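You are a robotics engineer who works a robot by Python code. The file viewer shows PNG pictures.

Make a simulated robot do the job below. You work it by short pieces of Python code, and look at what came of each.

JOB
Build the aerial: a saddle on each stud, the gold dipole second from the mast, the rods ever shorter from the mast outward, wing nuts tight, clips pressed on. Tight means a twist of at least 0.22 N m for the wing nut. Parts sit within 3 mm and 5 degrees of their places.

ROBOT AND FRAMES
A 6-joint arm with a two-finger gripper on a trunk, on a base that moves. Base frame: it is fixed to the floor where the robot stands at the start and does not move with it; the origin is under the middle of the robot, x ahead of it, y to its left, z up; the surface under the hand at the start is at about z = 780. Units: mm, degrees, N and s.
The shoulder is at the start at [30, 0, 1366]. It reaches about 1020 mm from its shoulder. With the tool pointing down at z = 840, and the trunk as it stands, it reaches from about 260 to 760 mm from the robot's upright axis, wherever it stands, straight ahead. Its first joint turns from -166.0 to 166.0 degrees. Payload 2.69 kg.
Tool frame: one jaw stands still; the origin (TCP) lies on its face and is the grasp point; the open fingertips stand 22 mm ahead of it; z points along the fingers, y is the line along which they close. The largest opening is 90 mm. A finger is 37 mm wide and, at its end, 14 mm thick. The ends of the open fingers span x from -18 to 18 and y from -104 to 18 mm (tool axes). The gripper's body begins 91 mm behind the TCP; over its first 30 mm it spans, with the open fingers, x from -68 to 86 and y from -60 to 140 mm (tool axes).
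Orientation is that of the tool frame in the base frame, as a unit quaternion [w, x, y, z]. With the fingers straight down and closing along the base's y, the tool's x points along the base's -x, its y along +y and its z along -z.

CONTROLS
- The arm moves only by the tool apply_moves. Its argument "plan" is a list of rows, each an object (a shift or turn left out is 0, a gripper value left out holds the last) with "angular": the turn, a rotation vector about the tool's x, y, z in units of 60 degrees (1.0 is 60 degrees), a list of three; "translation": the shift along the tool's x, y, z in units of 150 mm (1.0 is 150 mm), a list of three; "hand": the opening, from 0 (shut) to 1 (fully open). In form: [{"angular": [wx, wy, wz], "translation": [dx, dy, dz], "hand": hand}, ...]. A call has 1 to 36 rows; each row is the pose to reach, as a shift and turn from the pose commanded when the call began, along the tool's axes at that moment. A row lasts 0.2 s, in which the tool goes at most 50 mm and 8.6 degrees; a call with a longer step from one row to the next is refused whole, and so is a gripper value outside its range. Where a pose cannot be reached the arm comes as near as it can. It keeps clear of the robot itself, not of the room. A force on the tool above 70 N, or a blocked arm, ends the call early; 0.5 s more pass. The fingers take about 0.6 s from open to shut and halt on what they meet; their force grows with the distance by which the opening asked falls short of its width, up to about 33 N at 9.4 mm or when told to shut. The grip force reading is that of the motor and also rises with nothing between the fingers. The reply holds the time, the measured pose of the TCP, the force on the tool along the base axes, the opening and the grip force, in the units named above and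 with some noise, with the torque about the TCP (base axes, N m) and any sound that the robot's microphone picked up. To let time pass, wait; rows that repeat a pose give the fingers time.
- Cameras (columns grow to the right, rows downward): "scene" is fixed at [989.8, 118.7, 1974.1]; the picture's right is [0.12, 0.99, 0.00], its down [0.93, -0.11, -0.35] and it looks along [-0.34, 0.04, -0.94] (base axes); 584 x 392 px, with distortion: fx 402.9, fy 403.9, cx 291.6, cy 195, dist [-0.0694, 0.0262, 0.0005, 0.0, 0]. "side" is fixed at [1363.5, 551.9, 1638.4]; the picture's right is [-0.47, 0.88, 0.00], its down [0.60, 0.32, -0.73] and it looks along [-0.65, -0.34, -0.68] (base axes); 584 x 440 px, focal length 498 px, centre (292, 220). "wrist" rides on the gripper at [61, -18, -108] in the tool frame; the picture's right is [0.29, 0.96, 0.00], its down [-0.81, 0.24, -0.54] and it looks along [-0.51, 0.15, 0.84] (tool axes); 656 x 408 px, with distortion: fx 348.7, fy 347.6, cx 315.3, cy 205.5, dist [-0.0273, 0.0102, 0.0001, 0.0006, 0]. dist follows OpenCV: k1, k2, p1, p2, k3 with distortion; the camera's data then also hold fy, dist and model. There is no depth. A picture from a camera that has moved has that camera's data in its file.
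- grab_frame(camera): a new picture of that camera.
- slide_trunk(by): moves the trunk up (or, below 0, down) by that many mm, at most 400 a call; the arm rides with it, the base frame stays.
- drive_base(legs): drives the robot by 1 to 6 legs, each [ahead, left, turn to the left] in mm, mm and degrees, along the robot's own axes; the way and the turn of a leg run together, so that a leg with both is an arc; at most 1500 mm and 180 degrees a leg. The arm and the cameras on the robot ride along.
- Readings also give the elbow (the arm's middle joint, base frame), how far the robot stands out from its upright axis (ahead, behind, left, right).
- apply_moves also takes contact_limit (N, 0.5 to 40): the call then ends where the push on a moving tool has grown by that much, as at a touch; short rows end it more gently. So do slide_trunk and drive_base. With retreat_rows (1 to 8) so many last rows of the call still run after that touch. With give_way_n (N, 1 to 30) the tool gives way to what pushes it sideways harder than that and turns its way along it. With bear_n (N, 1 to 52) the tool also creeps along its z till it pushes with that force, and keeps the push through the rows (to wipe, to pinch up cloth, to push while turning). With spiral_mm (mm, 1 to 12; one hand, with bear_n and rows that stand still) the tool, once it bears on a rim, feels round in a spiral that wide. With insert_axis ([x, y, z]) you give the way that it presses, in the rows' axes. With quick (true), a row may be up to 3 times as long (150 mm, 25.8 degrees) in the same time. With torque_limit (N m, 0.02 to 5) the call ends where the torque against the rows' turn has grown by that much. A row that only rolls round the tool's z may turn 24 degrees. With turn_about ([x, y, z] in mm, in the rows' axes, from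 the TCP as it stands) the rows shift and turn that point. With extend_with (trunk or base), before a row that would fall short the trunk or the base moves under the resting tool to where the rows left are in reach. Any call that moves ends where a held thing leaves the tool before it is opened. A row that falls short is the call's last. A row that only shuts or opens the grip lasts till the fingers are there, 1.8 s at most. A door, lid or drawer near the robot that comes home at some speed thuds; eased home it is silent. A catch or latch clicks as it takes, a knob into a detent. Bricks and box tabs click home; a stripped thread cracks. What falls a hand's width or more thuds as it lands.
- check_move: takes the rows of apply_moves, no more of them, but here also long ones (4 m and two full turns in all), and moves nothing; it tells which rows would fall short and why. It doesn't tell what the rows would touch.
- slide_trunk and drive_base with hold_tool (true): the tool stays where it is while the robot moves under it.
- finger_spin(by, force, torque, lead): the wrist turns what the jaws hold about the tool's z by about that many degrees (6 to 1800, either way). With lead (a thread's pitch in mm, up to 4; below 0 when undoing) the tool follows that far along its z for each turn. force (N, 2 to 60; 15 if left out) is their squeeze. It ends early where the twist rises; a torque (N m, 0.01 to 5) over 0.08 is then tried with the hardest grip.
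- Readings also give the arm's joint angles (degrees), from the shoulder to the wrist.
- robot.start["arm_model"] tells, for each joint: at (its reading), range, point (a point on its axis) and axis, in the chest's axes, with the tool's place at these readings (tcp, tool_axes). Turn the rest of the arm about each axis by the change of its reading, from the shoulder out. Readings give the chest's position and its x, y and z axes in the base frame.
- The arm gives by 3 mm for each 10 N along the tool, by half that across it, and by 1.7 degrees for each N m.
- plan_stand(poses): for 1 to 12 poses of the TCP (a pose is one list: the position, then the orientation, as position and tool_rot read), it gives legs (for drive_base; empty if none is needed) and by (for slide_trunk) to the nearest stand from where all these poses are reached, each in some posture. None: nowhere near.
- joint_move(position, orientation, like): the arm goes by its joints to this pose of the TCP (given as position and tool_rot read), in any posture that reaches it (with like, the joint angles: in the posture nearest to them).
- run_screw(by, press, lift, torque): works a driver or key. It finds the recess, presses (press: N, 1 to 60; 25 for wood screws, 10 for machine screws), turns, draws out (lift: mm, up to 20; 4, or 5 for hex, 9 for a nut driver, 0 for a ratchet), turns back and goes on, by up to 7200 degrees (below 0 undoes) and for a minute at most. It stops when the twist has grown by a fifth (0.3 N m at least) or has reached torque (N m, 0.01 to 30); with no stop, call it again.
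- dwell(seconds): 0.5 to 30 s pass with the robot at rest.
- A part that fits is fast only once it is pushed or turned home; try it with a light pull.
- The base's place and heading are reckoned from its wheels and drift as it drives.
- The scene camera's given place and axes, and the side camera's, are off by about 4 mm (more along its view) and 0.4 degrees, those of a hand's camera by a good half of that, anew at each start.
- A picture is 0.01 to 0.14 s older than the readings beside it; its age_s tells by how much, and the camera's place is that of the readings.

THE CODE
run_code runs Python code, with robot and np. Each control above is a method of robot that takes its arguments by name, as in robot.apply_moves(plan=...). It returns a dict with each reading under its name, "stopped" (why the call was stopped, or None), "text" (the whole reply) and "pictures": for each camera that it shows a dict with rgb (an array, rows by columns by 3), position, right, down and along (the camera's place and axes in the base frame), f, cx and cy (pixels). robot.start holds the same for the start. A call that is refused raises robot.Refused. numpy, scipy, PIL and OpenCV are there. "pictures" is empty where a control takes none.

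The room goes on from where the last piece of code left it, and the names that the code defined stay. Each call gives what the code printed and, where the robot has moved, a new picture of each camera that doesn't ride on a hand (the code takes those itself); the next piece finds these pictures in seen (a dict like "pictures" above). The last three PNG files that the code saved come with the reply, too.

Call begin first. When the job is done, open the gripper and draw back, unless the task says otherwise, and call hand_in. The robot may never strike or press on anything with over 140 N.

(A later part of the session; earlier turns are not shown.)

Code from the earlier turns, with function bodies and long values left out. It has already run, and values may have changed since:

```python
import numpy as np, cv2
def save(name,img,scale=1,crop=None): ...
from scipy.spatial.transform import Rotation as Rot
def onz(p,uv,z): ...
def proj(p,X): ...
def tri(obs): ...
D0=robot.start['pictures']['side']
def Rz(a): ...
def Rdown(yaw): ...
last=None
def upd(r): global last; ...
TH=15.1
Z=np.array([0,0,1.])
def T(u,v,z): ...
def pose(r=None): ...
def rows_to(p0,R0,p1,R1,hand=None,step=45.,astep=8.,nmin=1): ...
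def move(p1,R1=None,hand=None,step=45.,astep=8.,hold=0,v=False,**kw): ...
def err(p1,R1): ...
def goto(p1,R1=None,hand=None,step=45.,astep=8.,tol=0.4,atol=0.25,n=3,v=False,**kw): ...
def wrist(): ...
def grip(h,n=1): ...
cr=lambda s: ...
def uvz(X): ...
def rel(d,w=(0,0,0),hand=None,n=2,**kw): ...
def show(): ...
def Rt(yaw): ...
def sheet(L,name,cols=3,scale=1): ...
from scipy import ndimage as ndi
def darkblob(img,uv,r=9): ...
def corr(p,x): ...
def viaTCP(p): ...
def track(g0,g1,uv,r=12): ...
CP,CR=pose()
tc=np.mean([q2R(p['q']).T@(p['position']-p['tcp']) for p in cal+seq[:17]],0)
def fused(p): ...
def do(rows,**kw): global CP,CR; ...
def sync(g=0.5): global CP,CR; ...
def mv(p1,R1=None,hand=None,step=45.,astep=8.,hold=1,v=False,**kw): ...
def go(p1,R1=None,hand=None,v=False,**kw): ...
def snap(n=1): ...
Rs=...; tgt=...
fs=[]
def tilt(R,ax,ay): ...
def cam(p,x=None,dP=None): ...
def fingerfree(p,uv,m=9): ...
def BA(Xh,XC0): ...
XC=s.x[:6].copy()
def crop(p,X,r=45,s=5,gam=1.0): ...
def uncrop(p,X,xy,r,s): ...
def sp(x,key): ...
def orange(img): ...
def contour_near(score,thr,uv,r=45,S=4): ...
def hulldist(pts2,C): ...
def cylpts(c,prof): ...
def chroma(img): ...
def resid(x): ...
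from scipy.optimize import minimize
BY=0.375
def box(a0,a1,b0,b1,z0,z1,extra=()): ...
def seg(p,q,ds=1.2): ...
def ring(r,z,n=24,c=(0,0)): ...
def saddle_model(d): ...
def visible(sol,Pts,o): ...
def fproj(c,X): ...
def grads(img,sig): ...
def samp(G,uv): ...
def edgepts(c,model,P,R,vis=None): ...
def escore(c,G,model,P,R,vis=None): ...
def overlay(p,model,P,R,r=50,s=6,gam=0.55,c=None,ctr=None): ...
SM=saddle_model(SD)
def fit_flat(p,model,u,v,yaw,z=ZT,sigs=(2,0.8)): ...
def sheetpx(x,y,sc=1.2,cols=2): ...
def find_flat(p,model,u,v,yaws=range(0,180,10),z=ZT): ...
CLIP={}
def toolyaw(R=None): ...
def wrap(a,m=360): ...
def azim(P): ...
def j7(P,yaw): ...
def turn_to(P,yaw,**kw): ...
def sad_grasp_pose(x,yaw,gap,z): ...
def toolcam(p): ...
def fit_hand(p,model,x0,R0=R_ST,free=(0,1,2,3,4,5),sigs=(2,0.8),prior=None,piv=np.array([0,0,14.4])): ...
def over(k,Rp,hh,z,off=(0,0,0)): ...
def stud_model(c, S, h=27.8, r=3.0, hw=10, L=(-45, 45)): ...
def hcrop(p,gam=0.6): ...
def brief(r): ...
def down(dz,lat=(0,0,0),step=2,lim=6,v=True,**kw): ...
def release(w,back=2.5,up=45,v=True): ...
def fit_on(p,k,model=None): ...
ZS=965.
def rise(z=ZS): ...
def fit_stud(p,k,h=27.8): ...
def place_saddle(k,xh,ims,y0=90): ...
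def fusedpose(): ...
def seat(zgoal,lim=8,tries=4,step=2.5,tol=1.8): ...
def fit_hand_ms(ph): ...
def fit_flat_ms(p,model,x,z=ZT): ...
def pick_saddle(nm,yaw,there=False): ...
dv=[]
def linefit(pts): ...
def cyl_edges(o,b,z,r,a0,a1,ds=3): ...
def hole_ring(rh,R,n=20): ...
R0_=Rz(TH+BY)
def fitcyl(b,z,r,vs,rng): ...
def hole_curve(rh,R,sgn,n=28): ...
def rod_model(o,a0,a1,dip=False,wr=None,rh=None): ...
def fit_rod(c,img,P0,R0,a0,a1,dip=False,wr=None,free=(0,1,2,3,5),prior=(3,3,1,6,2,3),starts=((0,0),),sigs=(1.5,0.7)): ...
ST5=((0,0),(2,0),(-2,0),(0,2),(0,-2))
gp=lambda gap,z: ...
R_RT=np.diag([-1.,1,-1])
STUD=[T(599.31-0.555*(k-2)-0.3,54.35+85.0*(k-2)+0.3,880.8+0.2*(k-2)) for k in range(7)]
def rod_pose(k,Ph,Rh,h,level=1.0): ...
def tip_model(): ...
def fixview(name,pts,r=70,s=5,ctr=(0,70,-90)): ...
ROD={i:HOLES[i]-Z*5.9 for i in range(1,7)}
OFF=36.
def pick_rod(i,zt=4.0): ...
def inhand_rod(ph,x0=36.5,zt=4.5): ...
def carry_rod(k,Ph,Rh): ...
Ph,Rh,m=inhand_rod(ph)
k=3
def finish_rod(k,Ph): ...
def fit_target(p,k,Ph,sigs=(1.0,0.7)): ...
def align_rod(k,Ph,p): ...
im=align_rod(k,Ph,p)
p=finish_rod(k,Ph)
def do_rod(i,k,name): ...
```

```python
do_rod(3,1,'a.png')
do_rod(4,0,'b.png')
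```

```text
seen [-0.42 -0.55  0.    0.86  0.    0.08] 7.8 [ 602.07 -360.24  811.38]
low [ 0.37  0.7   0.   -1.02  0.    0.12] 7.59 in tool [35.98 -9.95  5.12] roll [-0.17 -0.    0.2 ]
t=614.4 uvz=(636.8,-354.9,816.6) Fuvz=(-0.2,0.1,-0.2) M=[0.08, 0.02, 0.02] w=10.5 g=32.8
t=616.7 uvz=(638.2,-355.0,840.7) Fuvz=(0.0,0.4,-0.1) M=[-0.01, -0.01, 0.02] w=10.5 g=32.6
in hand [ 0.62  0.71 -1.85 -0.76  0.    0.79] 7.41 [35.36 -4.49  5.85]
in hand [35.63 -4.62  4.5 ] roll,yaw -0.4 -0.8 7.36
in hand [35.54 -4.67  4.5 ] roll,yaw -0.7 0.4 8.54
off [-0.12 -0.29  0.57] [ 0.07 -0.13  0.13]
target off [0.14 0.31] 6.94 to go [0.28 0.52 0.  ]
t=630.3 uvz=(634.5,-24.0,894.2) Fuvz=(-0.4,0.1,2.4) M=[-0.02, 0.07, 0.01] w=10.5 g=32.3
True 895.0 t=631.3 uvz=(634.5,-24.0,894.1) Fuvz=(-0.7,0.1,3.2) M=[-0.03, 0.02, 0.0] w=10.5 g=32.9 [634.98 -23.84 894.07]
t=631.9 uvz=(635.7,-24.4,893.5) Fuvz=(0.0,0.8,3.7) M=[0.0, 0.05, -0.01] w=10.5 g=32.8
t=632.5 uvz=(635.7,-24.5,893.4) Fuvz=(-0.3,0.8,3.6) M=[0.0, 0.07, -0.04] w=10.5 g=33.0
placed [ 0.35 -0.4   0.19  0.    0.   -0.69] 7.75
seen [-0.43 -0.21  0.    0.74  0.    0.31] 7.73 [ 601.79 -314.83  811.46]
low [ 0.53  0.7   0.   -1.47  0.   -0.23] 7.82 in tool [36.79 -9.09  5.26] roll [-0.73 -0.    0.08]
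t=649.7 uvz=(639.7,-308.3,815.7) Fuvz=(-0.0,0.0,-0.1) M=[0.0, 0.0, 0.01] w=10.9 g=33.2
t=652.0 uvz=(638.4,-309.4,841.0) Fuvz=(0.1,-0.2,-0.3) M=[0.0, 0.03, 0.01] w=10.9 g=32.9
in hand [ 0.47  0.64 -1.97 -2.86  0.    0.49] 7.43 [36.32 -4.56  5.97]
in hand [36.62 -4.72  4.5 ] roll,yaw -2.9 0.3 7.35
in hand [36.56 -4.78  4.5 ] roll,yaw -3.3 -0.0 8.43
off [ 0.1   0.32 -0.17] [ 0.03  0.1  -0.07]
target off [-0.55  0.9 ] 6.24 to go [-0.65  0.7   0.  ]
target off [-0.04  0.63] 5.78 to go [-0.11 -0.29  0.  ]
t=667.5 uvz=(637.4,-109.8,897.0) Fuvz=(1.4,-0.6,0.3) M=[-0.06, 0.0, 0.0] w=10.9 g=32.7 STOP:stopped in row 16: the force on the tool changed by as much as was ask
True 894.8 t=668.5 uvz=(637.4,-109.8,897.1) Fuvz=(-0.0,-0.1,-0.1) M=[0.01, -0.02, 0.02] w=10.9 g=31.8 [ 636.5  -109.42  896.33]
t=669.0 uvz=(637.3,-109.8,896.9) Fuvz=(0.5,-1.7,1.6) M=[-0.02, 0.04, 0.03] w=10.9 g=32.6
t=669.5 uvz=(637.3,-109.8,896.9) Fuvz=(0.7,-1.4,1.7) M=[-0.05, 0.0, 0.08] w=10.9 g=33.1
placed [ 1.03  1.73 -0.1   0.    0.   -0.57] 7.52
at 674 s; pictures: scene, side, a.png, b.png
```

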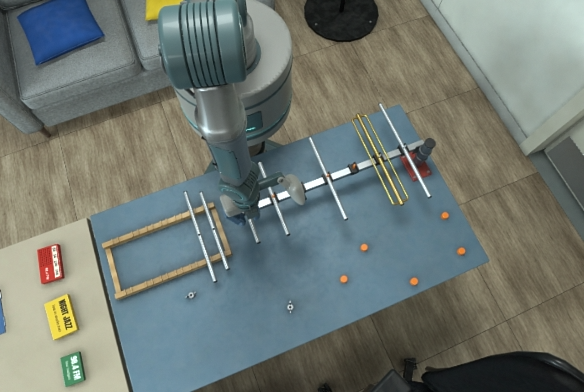

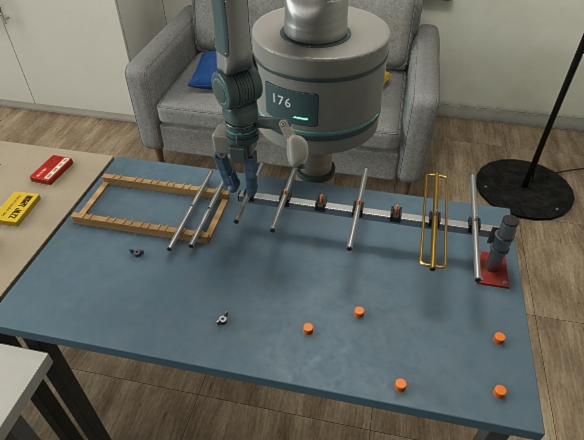

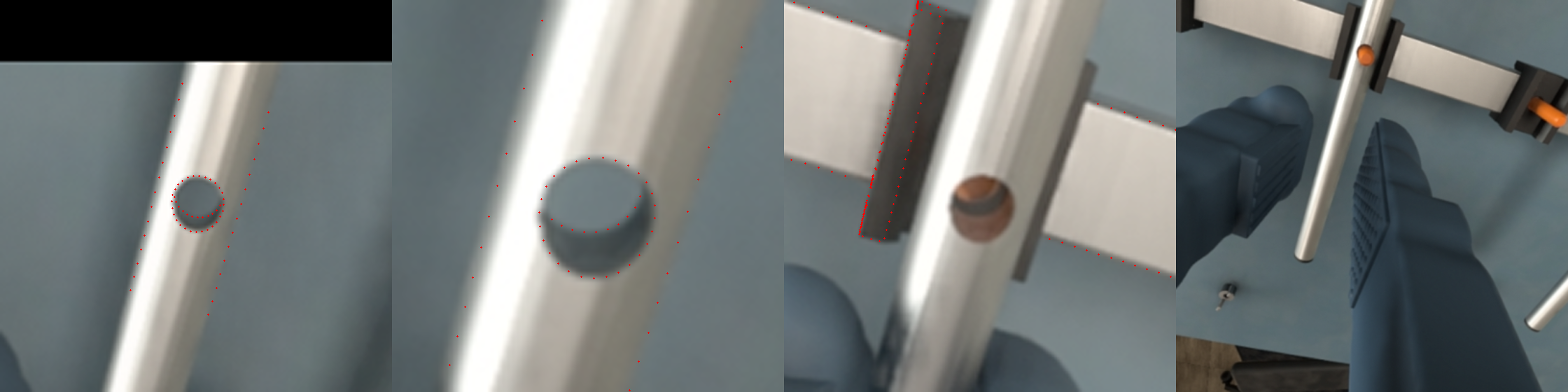

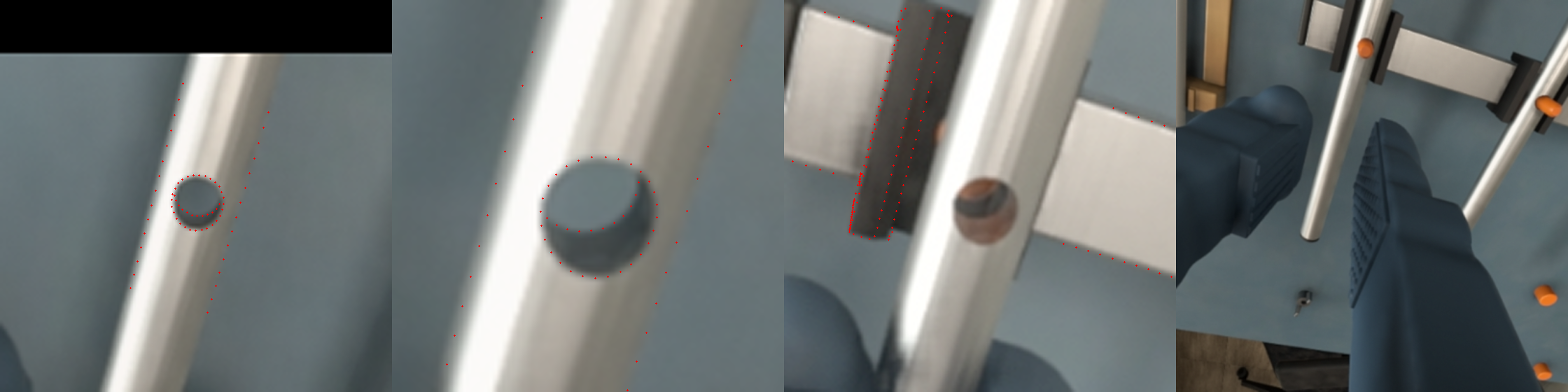

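```python
Xc=T(690,-525,800)
X,res=tri([(cam(dv[1]),uncrop(dv[1],Xc,(121,88),70,5)),(cam(dv[4]),uncrop(dv[4],Xc,(162,543),70,5))]);print('side bar top',uvz(X),res)
X,res=tri([(cam(dv[1]),uncrop(dv[1],Xc,(52,287),70,5)),(cam(dv[4]),uncrop(dv[4],Xc,(293,635),70,5))]);print('rail top',uvz(X),res)
do_rod(5,4,'a.png')
```

```text
side bar top [ 673.45 -552.58  792.6 ] [0.1 0.1]
rail top [ 690.7  -553.33  806.73] [0.04 0.04]
seen [ 0.45 -0.15  0.    2.22  0.    0.29] 7.91 [ 602.45 -269.67  811.19]
low [-0.71  0.27  0.   -1.78  0.    0.31] 7.86 in tool [36.19 -8.95  4.4 ] roll [ 0.44 -0.01  0.59]
t=685.9 uvz=(638.5,-264.7,816.3) Fuvz=(-0.0,-0.0,-0.4) M=[-0.01, -0.01, -0.02] w=10.3 g=32.7
t=688.2 uvz=(638.3,-262.7,839.6) Fuvz=(-0.3,0.4,-0.6) M=[0.01, 0.0, 0.01] w=10.3 g=32.7
in hand [ 0.1   0.79 -1.83 -0.63  0.    0.74] 7.46 [36.1  -4.41  5.83]
in hand [36.36 -4.56  4.5 ] roll,yaw -0.6 0.6 7.42
in hand [36.28 -4.68  4.5 ] roll,yaw -2.4 -0.1 8.52
off [-0.29  0.21 -0.49] [-0.06  0.03 -0.06]
target off [-0.28  0.75] 7.04 to go [0.01 0.59 0.  ]
t=702.6 uvz=(634.4,227.7,894.6) Fuvz=(-3.5,-1.1,3.5) M=[-0.03, 0.02, 0.05] w=10.0 g=33.1
True 895.6 t=703.6 uvz=(634.4,227.8,894.4) Fuvz=(-3.6,-1.4,2.3) M=[0.03, 0.07, 0.0] w=10.0 g=32.9 [633.77 227.5  894.6 ]
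t=704.2 uvz=(633.7,227.4,893.2) Fuvz=(-3.7,-1.1,2.8) M=[0.0, 0.02, 0.06] w=10.0 g=32.5
t=704.8 uvz=(635.1,229.3,893.7) Fuvz=(-1.1,-0.1,1.2) M=[-0.02, -0.02, -0.01] w=9.6 g=32.6
placed [-0.62  0.79  0.27  0.    0.    2.61] 5.43
at 710 s; pictures: scene, side, a.png
```

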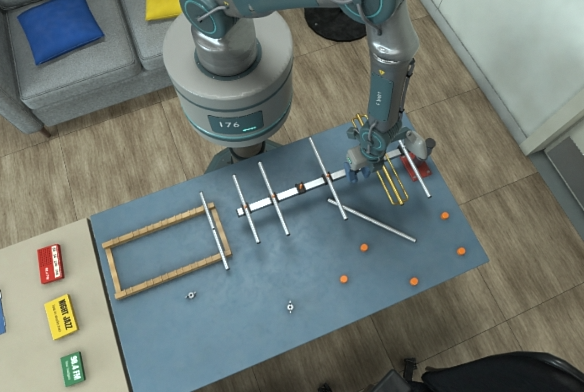

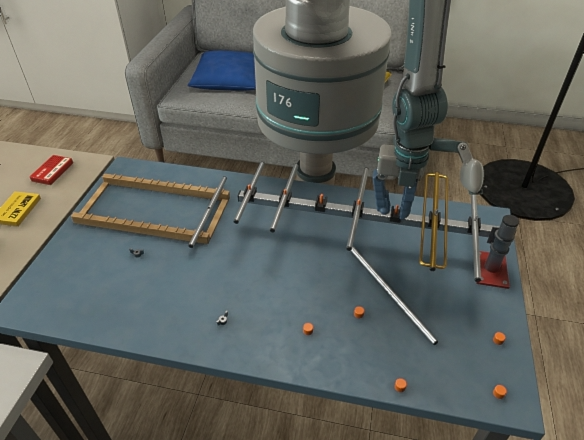

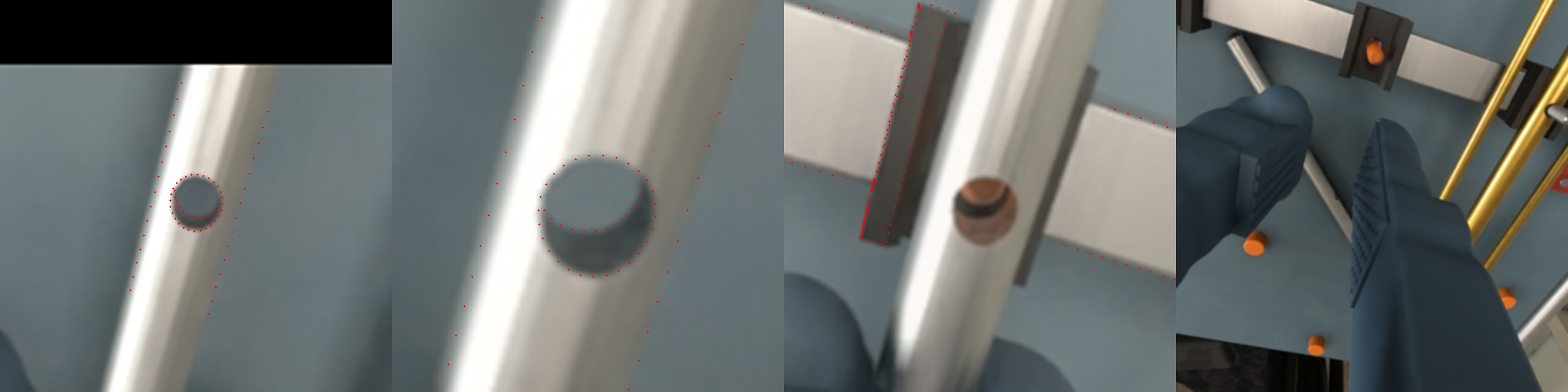

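```python
rise(1000)
go(T(730,230,1000),Rt(0),hand=0.8); q1=snap(2)
go(T(720,190,940),Rt(0)); q2=snap(2)
go(T(800,270,940),Rt(0)); q3=snap(2)
sheet([q1,q2,q3],'a.png',2,1.2)
Sn=robot.grab_frame(camera='scene')['pictures']['scene']
for nm,xy in CLIP.items(): print(nm,[proj(cam(q),T(*xy,796)).round() for q in(q1,q3)])
```

```text
a [array([129., 170.]), array([ 35., 110.])]
b [array([232., 138.]), array([172.,  62.])]
c [array([293., 270.]), array([266., 251.])]
d [array([490., 212.]), array([524., 171.])]
e [array([434., 284.]), array([446., 269.])]
at 716 s; pictures: scene, side, a.png
```

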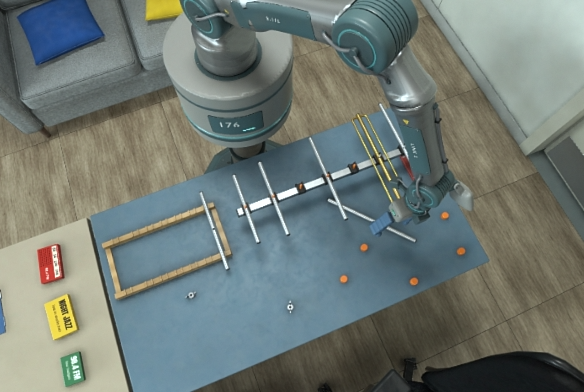

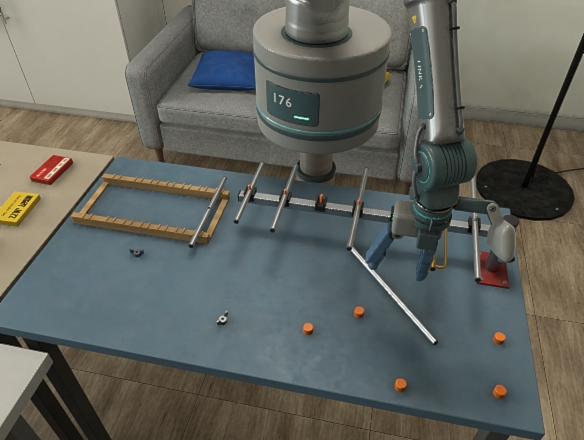

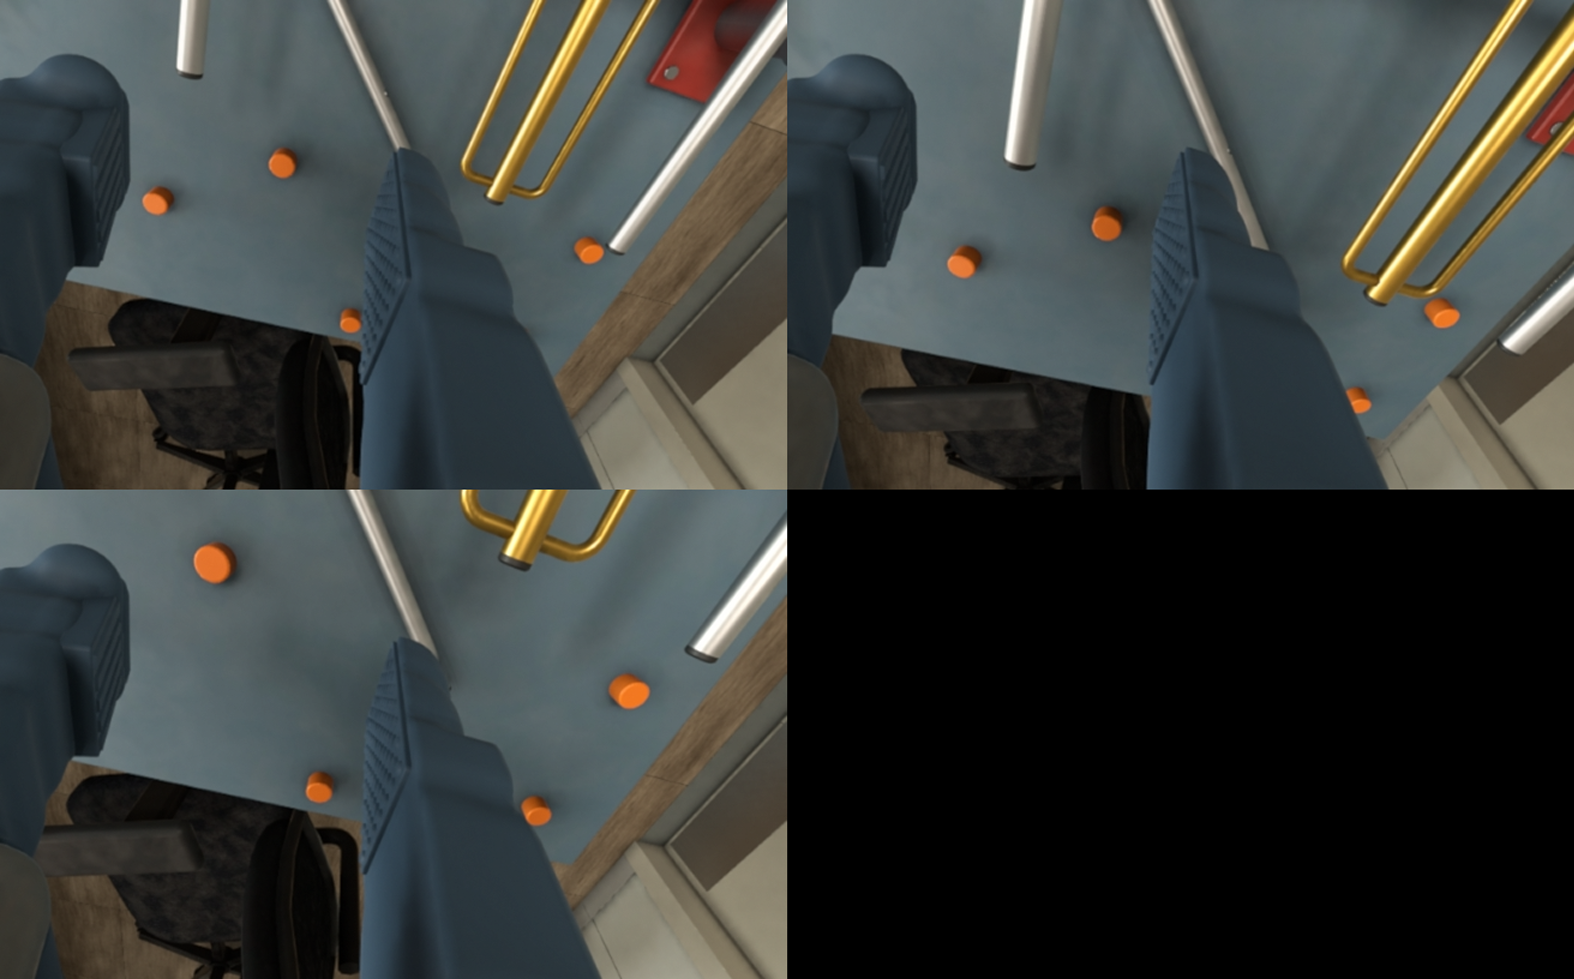

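```python
go(T(790,260,960),Rt(0))
turn_to(T(765,265,950),47); q4=snap(3)
go(T(820,325,930),Rt(47)); q5=snap(3)
go(T(700,190,960),Rt(47)); q6=snap(3)
sheet([q4,q5,q6],'a.png',2,1.2)
print(uvz(onz(Sn,(329,201),786)),uvz(onz(Sn,(416,241),786)))
```

```text
[640.68 122.16 786.  ] [857.45 316.18 786.  ]
at 723 s; pictures: scene, side, a.png
```

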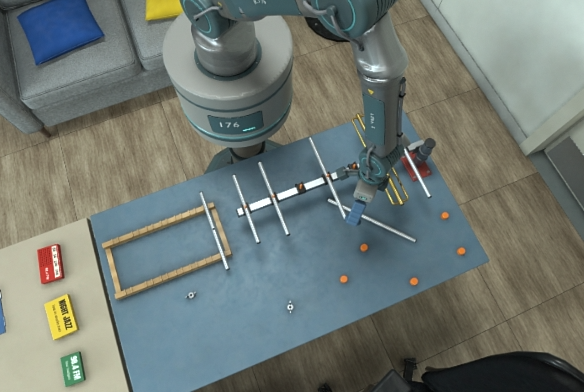

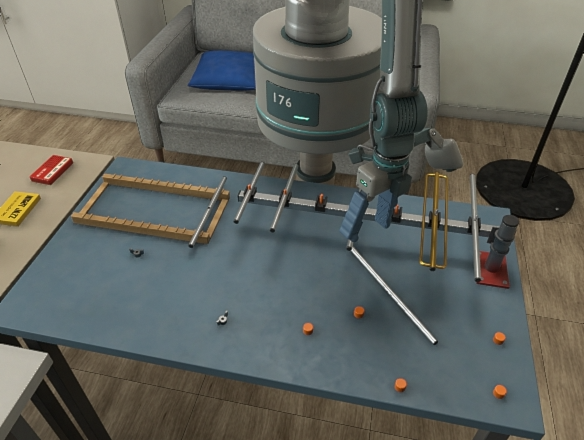

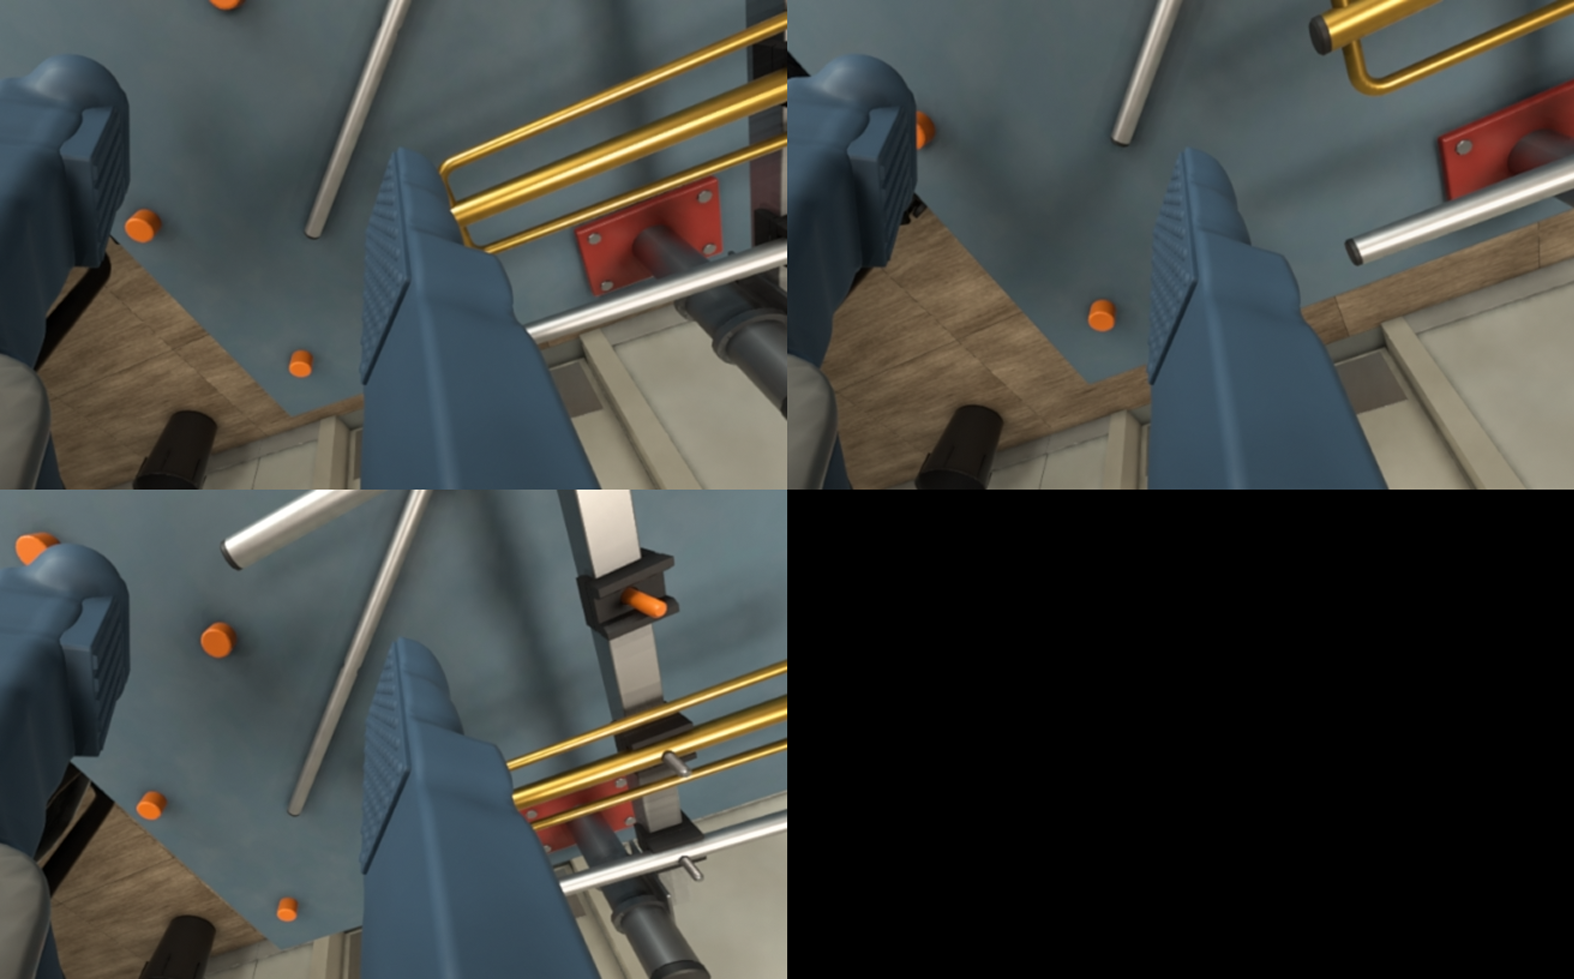

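```python
def rod_end(p,Ph,L):
    """tool x at which the rod's far end shows, were it level at its height"""
    c=toolcam(p); xs=np.arange(Ph[0]-L/2+30,Ph[0]-L/2-45,-0.25)
    g=p['rgb'].astype(np.float32)
    pr=np.mean([samp(g,fproj(c,np.c_[xs,0*xs+Ph[1]+dy,0*xs+Ph[2]-5]))[:,0] for dy in(-2,0,2)],0)
    d=ndi.gaussian_filter1d(pr,3,order=1); return xs[np.argmin(d)]
LEN={1:275,2:335,3:235,4:215,5:295,6:255}
def pick_rod(i,zt=5.0,roll0=0):
    P0=ROD[i].copy(); Rg=Rt(BY)
    rise(); turn_to((P0+Rg@np.array([-OFF,10,0]))*[1,1,0]+[0,0,ZS],BY,hand=24/90)
    go(P0+Rg@np.array([-OFF,10,0])+Z*42,Rg)
    p=snap(3)
    x,sc,P,R,m=fit_rod(cam(p),p['rgb'],P0,R0_,-14,16,free=(0,1,3,5),starts=ST5);print('seen',x,round(sc,2),uvz(P))
    ims=[overlay(p,m,P,R,70,4,0.8,ctr=P)]
    if sc<6.5 or np.abs(x[:2]).max()>4: save('a.png',p['rgb'],2); raise RuntimeError('rod not as expected')
    Rg=Rt(BY+0.6*x[5]); Pg=P+Rg@np.array([-OFF,6+3,0])+Z*zt
    r=mv(Pg,Rg,step=4,contact_limit=4)
    if r['stopped']:
        if CP[2]>Pg[2]+2: raise RuntimeError('touched')
        mv(CP+Z*0.8)
    p=snap(3)
    x,sc,P,R,m=fit_rod(cam(p),p['rgb'],P,R,-12,14,free=(0,1,3,5),starts=ST5)
    Pt=p['R'].T@(P-p['P']); print('low',x,round(sc,2),'in tool',Pt,'roll',Rot.from_matrix(R0_.T@R).as_rotvec(degrees=True),brief(last))
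    mv(CP+CR@np.array([0,Pt[1]+5.8,0.3*(Pt[2]-zt)]),step=1.5)
    for w in (16,12.5,0): r=grip(w/90)
    print(brief(r))
    if not 8<r['width']<13: raise RuntimeError('bad grip')
    r=mv(CP+Z*25,step=4,contact_limit=6)
    ph=snap(3);print(brief(last))
    Ph,Rh,m=inhand_rod(ph,Pt[0],zt)
    ims.append(overlay(ph,m,Ph,Rh,40,7,0.8,c=toolcam(ph),ctr=Ph))
    return Ph,Rh,ims,ph
OFF=35.
Ph,Rh,ims,ph=pick_rod(6)
k=2;L=255
e0=rod_end(ph,Ph,L);print('end',e0)
im,p=carry_rod(k,Ph,Rh)
ims.append(align_rod(k,Ph,p)); p=snap(2); print('end',rod_end(p,Ph,L))
ims.append(cv2.resize(p['rgb'][:,120:528],(560,560)))
sheet(ims,'a.png',2)
```

```text
seen [-0.52  0.09  0.    4.94  0.   -0.21] 8.23 [ 601.25 -224.17  810.99]
low [ 0.45 -0.35  0.   -4.56  0.    0.05] 7.94 in tool [34.98 -8.73  6.74] roll [ 0.38  0.01 -0.16] t=731.3 uvz=(636.3,-216.0,818.3) Fuvz=(-0.2,-0.2,-0.1) M=[0.0, 0.01, 0.03] w=24.6 g=0.0
t=734.1 uvz=(636.8,-218.4,817.4) Fuvz=(0.1,-0.7,0.4) M=[-0.02, 0.01, 0.03] w=10.3 g=33.2
t=736.4 uvz=(635.6,-218.5,842.6) Fuvz=(0.0,-0.3,0.1) M=[0.0, -0.05, -0.02] w=10.3 g=32.9
in hand [35.2  -4.86  5.  ] roll,yaw -3.0 0.3 7.34
end -92.3016998948094
in hand [35.22 -5.    4.5 ] roll,yaw -4.0 -0.1 8.04
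off [-1.21 -0.13 -0.49] [-0.33 -0.03 -0.13]
target off [ 0.55 -0.32] 6.97 to go [ 1.75 -0.19  0.  ]
target off [-0.03  0.31] 6.93 to go [-0.22  0.51  0.  ]
end -92.3016998948094
at 749 s; pictures: scene, side, a.png
```

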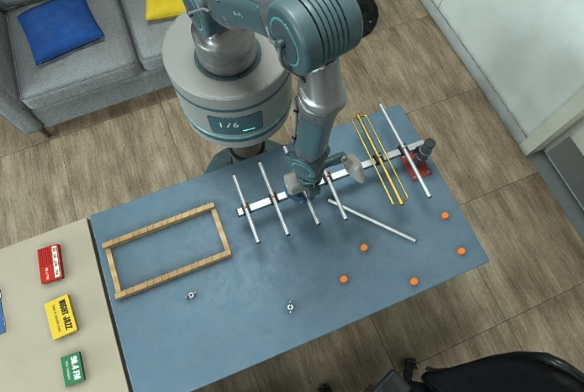

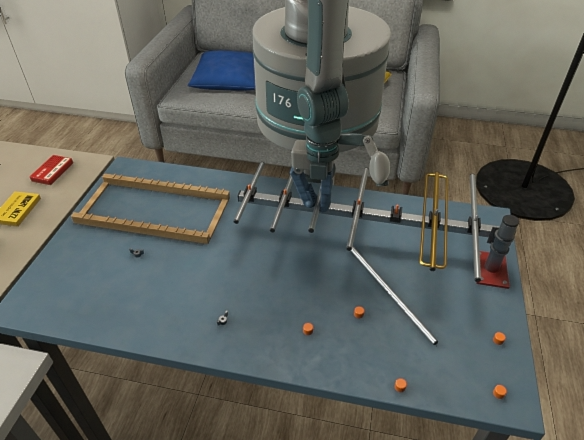

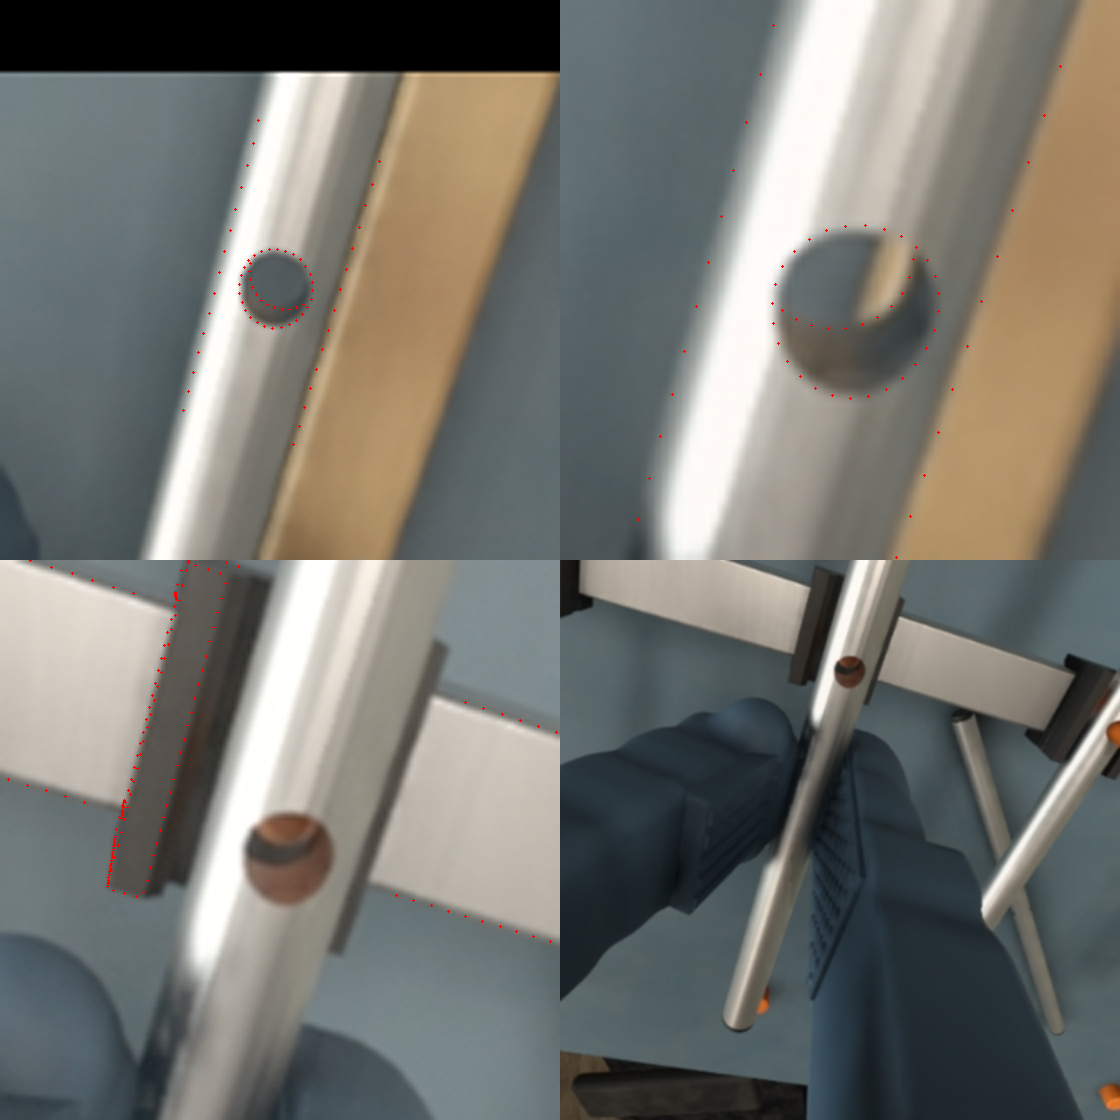

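```python
def insert_rod(k,Ph,L,e0,maxit=14):
    zg=STUD[k][2]+10.4+Ph[2]; pics=[]; lat=np.zeros(3); stuck=0; zprev=1e9
    for it in range(maxit):
        z=fusedpose()[0][2]; h=z-zg
        dz=4 if h>12 else min(7,h+2)
        r=down(dz,lat,step=1.0,lim=2.2 if h>12 else 3.5,v=False)
        p=snap(2); F=np.array(last['mean force']); e=rod_end(p,Ph,L); h=p['P'][2]-zg
        pics.append(p)
        d,sc,im=fit_target(p,k,Ph); ee=(STUD[k]+T(*d,0)-(p['P']+p['R']@Ph))*[1,1,0]
        print(f"h={h:.1f} stop={bool(r['stopped'])} end={e-e0:.1f} F={uvz(F)} to go={uvz(ee)[:2]} w={last['width']}")
        if abs(e-e0)>3.5: return False,pics
        lat=np.clip(F*[1,1,0]*0.15,-0.5,0.5) if np.linalg.norm(F[:2])>1 else np.clip(ee*0.5,-0.5,0.5)*(np.linalg.norm(ee)>0.4)
        if h<2.5 and (r['stopped'] or F[2]>0.8): return True,pics
        stuck=stuck+1 if zprev-p['P'][2]<0.7 else 0; zprev=p['P'][2]
        if stuck>=3: return False,pics
    return False,pics
ok,pics=insert_rod(k,Ph,L,e0); print(ok)
sheet([cv2.resize(q['rgb'][20:130,280:390],None,fx=3,fy=3,interpolation=cv2.INTER_CUBIC) for q in pics],'a.png',4); save('b.png',pics[-1]['rgb'],2)
```

```text
h=25.2 stop=False end=0.0 F=[-0.1   0.15 -0.22] to go=[-1.55  0.73] w=10.3
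h=25.8 stop=True end=0.2 F=[ 0.08  0.06 -0.43] to go=[-1.61  0.62] w=10.3
h=22.4 stop=True end=0.2 F=[-2.48 -1.02 -0.87] to go=[-0.2   0.35] w=10.3
h=22.3 stop=True end=0.2 F=[0.14 1.53 0.35] to go=[-0.15  0.62] w=10.3
h=19.6 stop=True end=0.2 F=[0.35 3.18 0.15] to go=[0.2  0.13] w=10.3
h=16.6 stop=False end=0.2 F=[ 0.16  0.38 -0.48] to go=[-0.14  0.17] w=10.3
h=16.8 stop=True end=0.2 F=[-1.14  0.02 -0.07] to go=[-0.23  0.1 ] w=10.3
h=16.5 stop=True end=0.2 F=[-1.65  0.77 -0.11] to go=[-0.17  0.17] w=10.3
h=13.2 stop=False end=0.2 F=[ 0.16 -0.02 -0.38] to go=[ 0.47 -0.25] w=10.3
h=8.0 stop=True end=0.5 F=[ 0.31 -0.27 -0.41] to go=[ 0.18 -0.06] w=10.3
h=2.3 stop=False end=0.5 F=[0.71 2.63 0.3 ] to go=[0.17 0.15] w=10.3
h=2.2 stop=True end=0.5 F=[-0.62  0.58  0.38] to go=[0.2  0.12] w=10.3
True
at 770 s; pictures: scene, side, a.png, b.png
```

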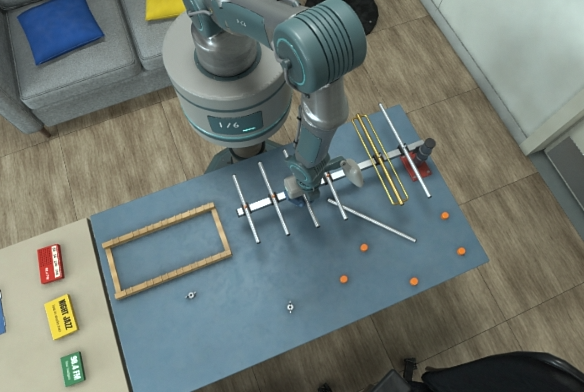

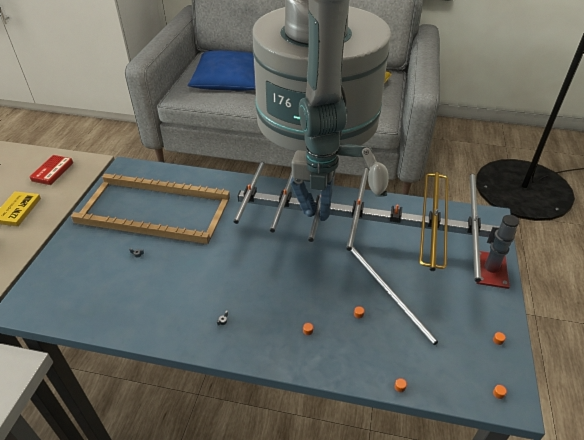

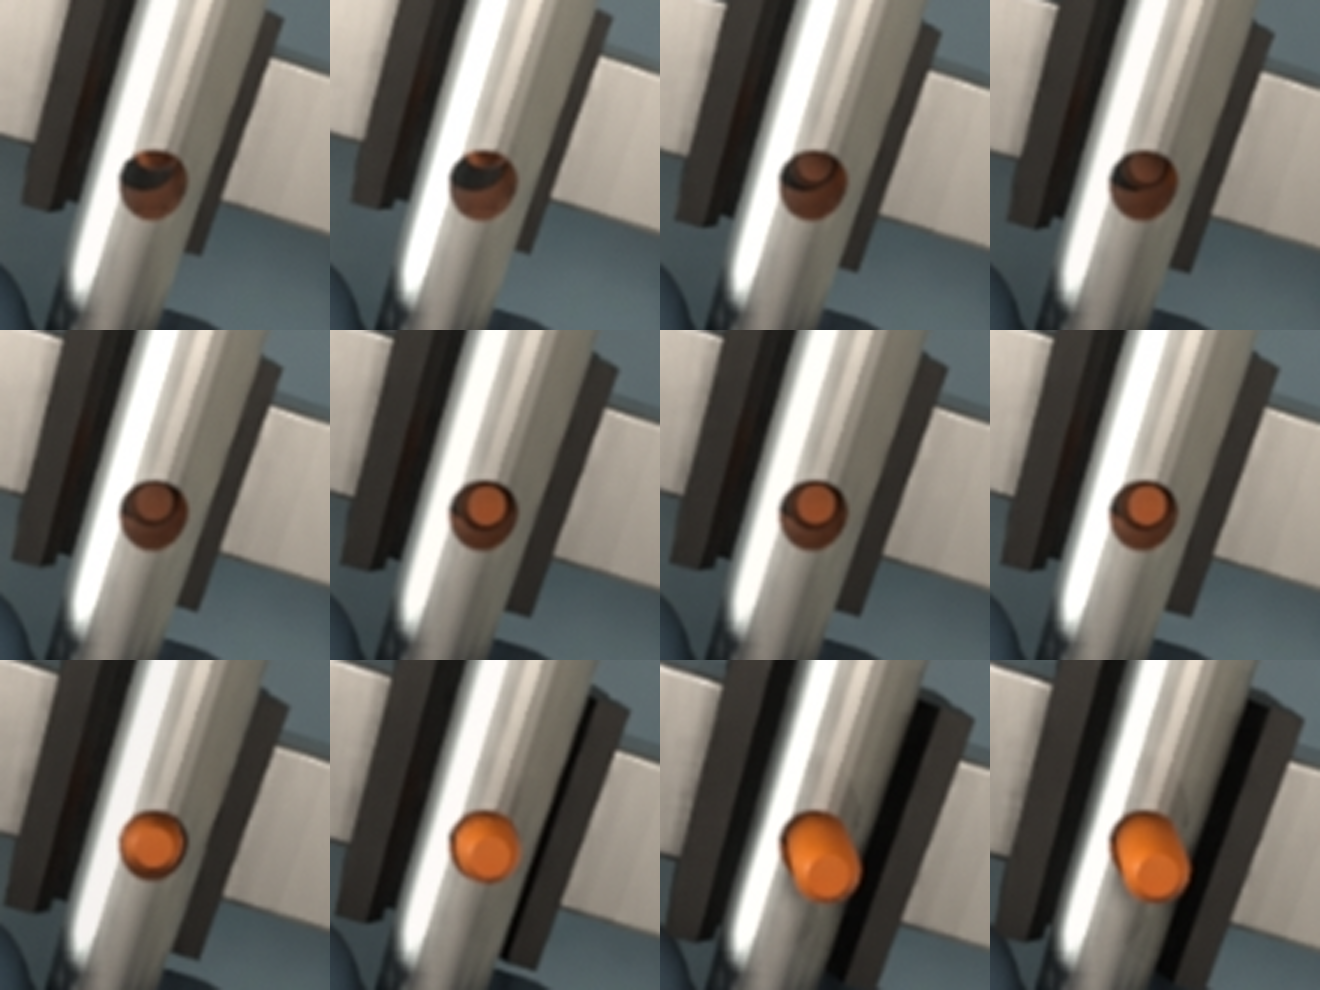

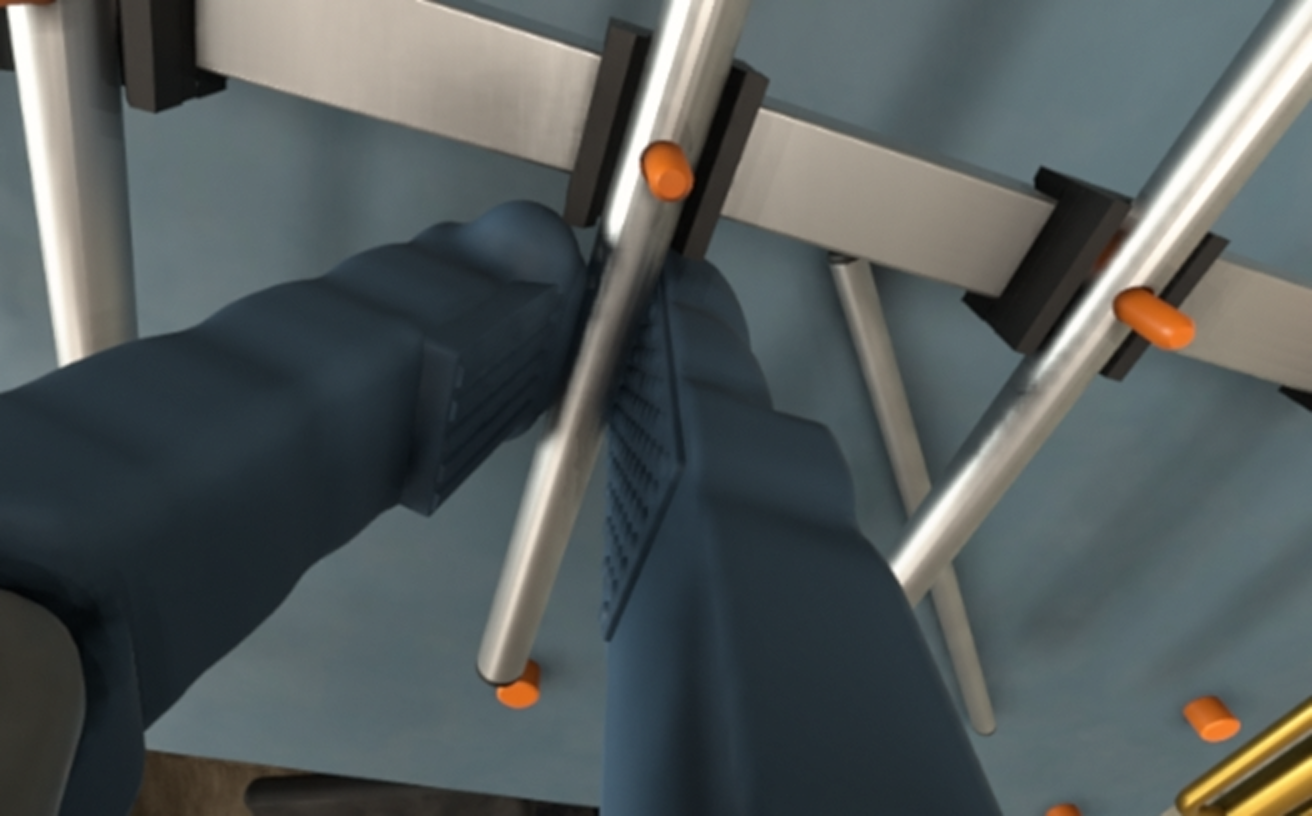

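```python
release(22,back=3,up=45,v=False)
p=snap(2)
x,sc,P,R,m=fit_rod(cam(p),p['rgb'],STUD[k]+Z*10.4,R0_,-12,40,free=(0,1,2,5),starts=ST5);print('placed',x,round(sc,2))
save('b.png',p['rgb'],1.5)
# rectify the side-on finger pictures to the tool's y-z plane at x=-14
ys=np.arange(-70,30,0.125);zs=np.arange(-35,30,0.125);YY,ZZ=np.meshgrid(ys,zs)
Xw=tgt+np.c_[-14+0*YY.ravel(),YY.ravel(),ZZ.ravel()]@Rs.T
Dc=dict(D0);Dc['fy']=Dc['f'];Dc['dist']=np.zeros(5)
uv=fproj(Dc,Xw)+np.array([3.3,-0.6])
out=[]
for f,wd in zip(fs[2:],[32,22,12,0]):
    im=cv2.remap(f,uv[:,0].reshape(YY.shape).astype(np.float32),uv[:,1].reshape(YY.shape).astype(np.float32),cv2.INTER_CUBIC)
    im=(255*(im/255.)**0.7).astype(np.uint8)
    for y in range(-70,30,10):
        for z in range(-30,30,10): cv2.drawMarker(im,(int((y+70)*8),int((z+35)*8)),(255,0,0) if(y or z) else (255,255,0),cv2.MARKER_CROSS,7)
    out.append(im)
sheet(out,'a.png',2)
```

```text
placed [ 0.6   0.12 -0.07  0.    0.   -0.62] 7.9
at 774 s; pictures: scene, side, b.png, a.png
```

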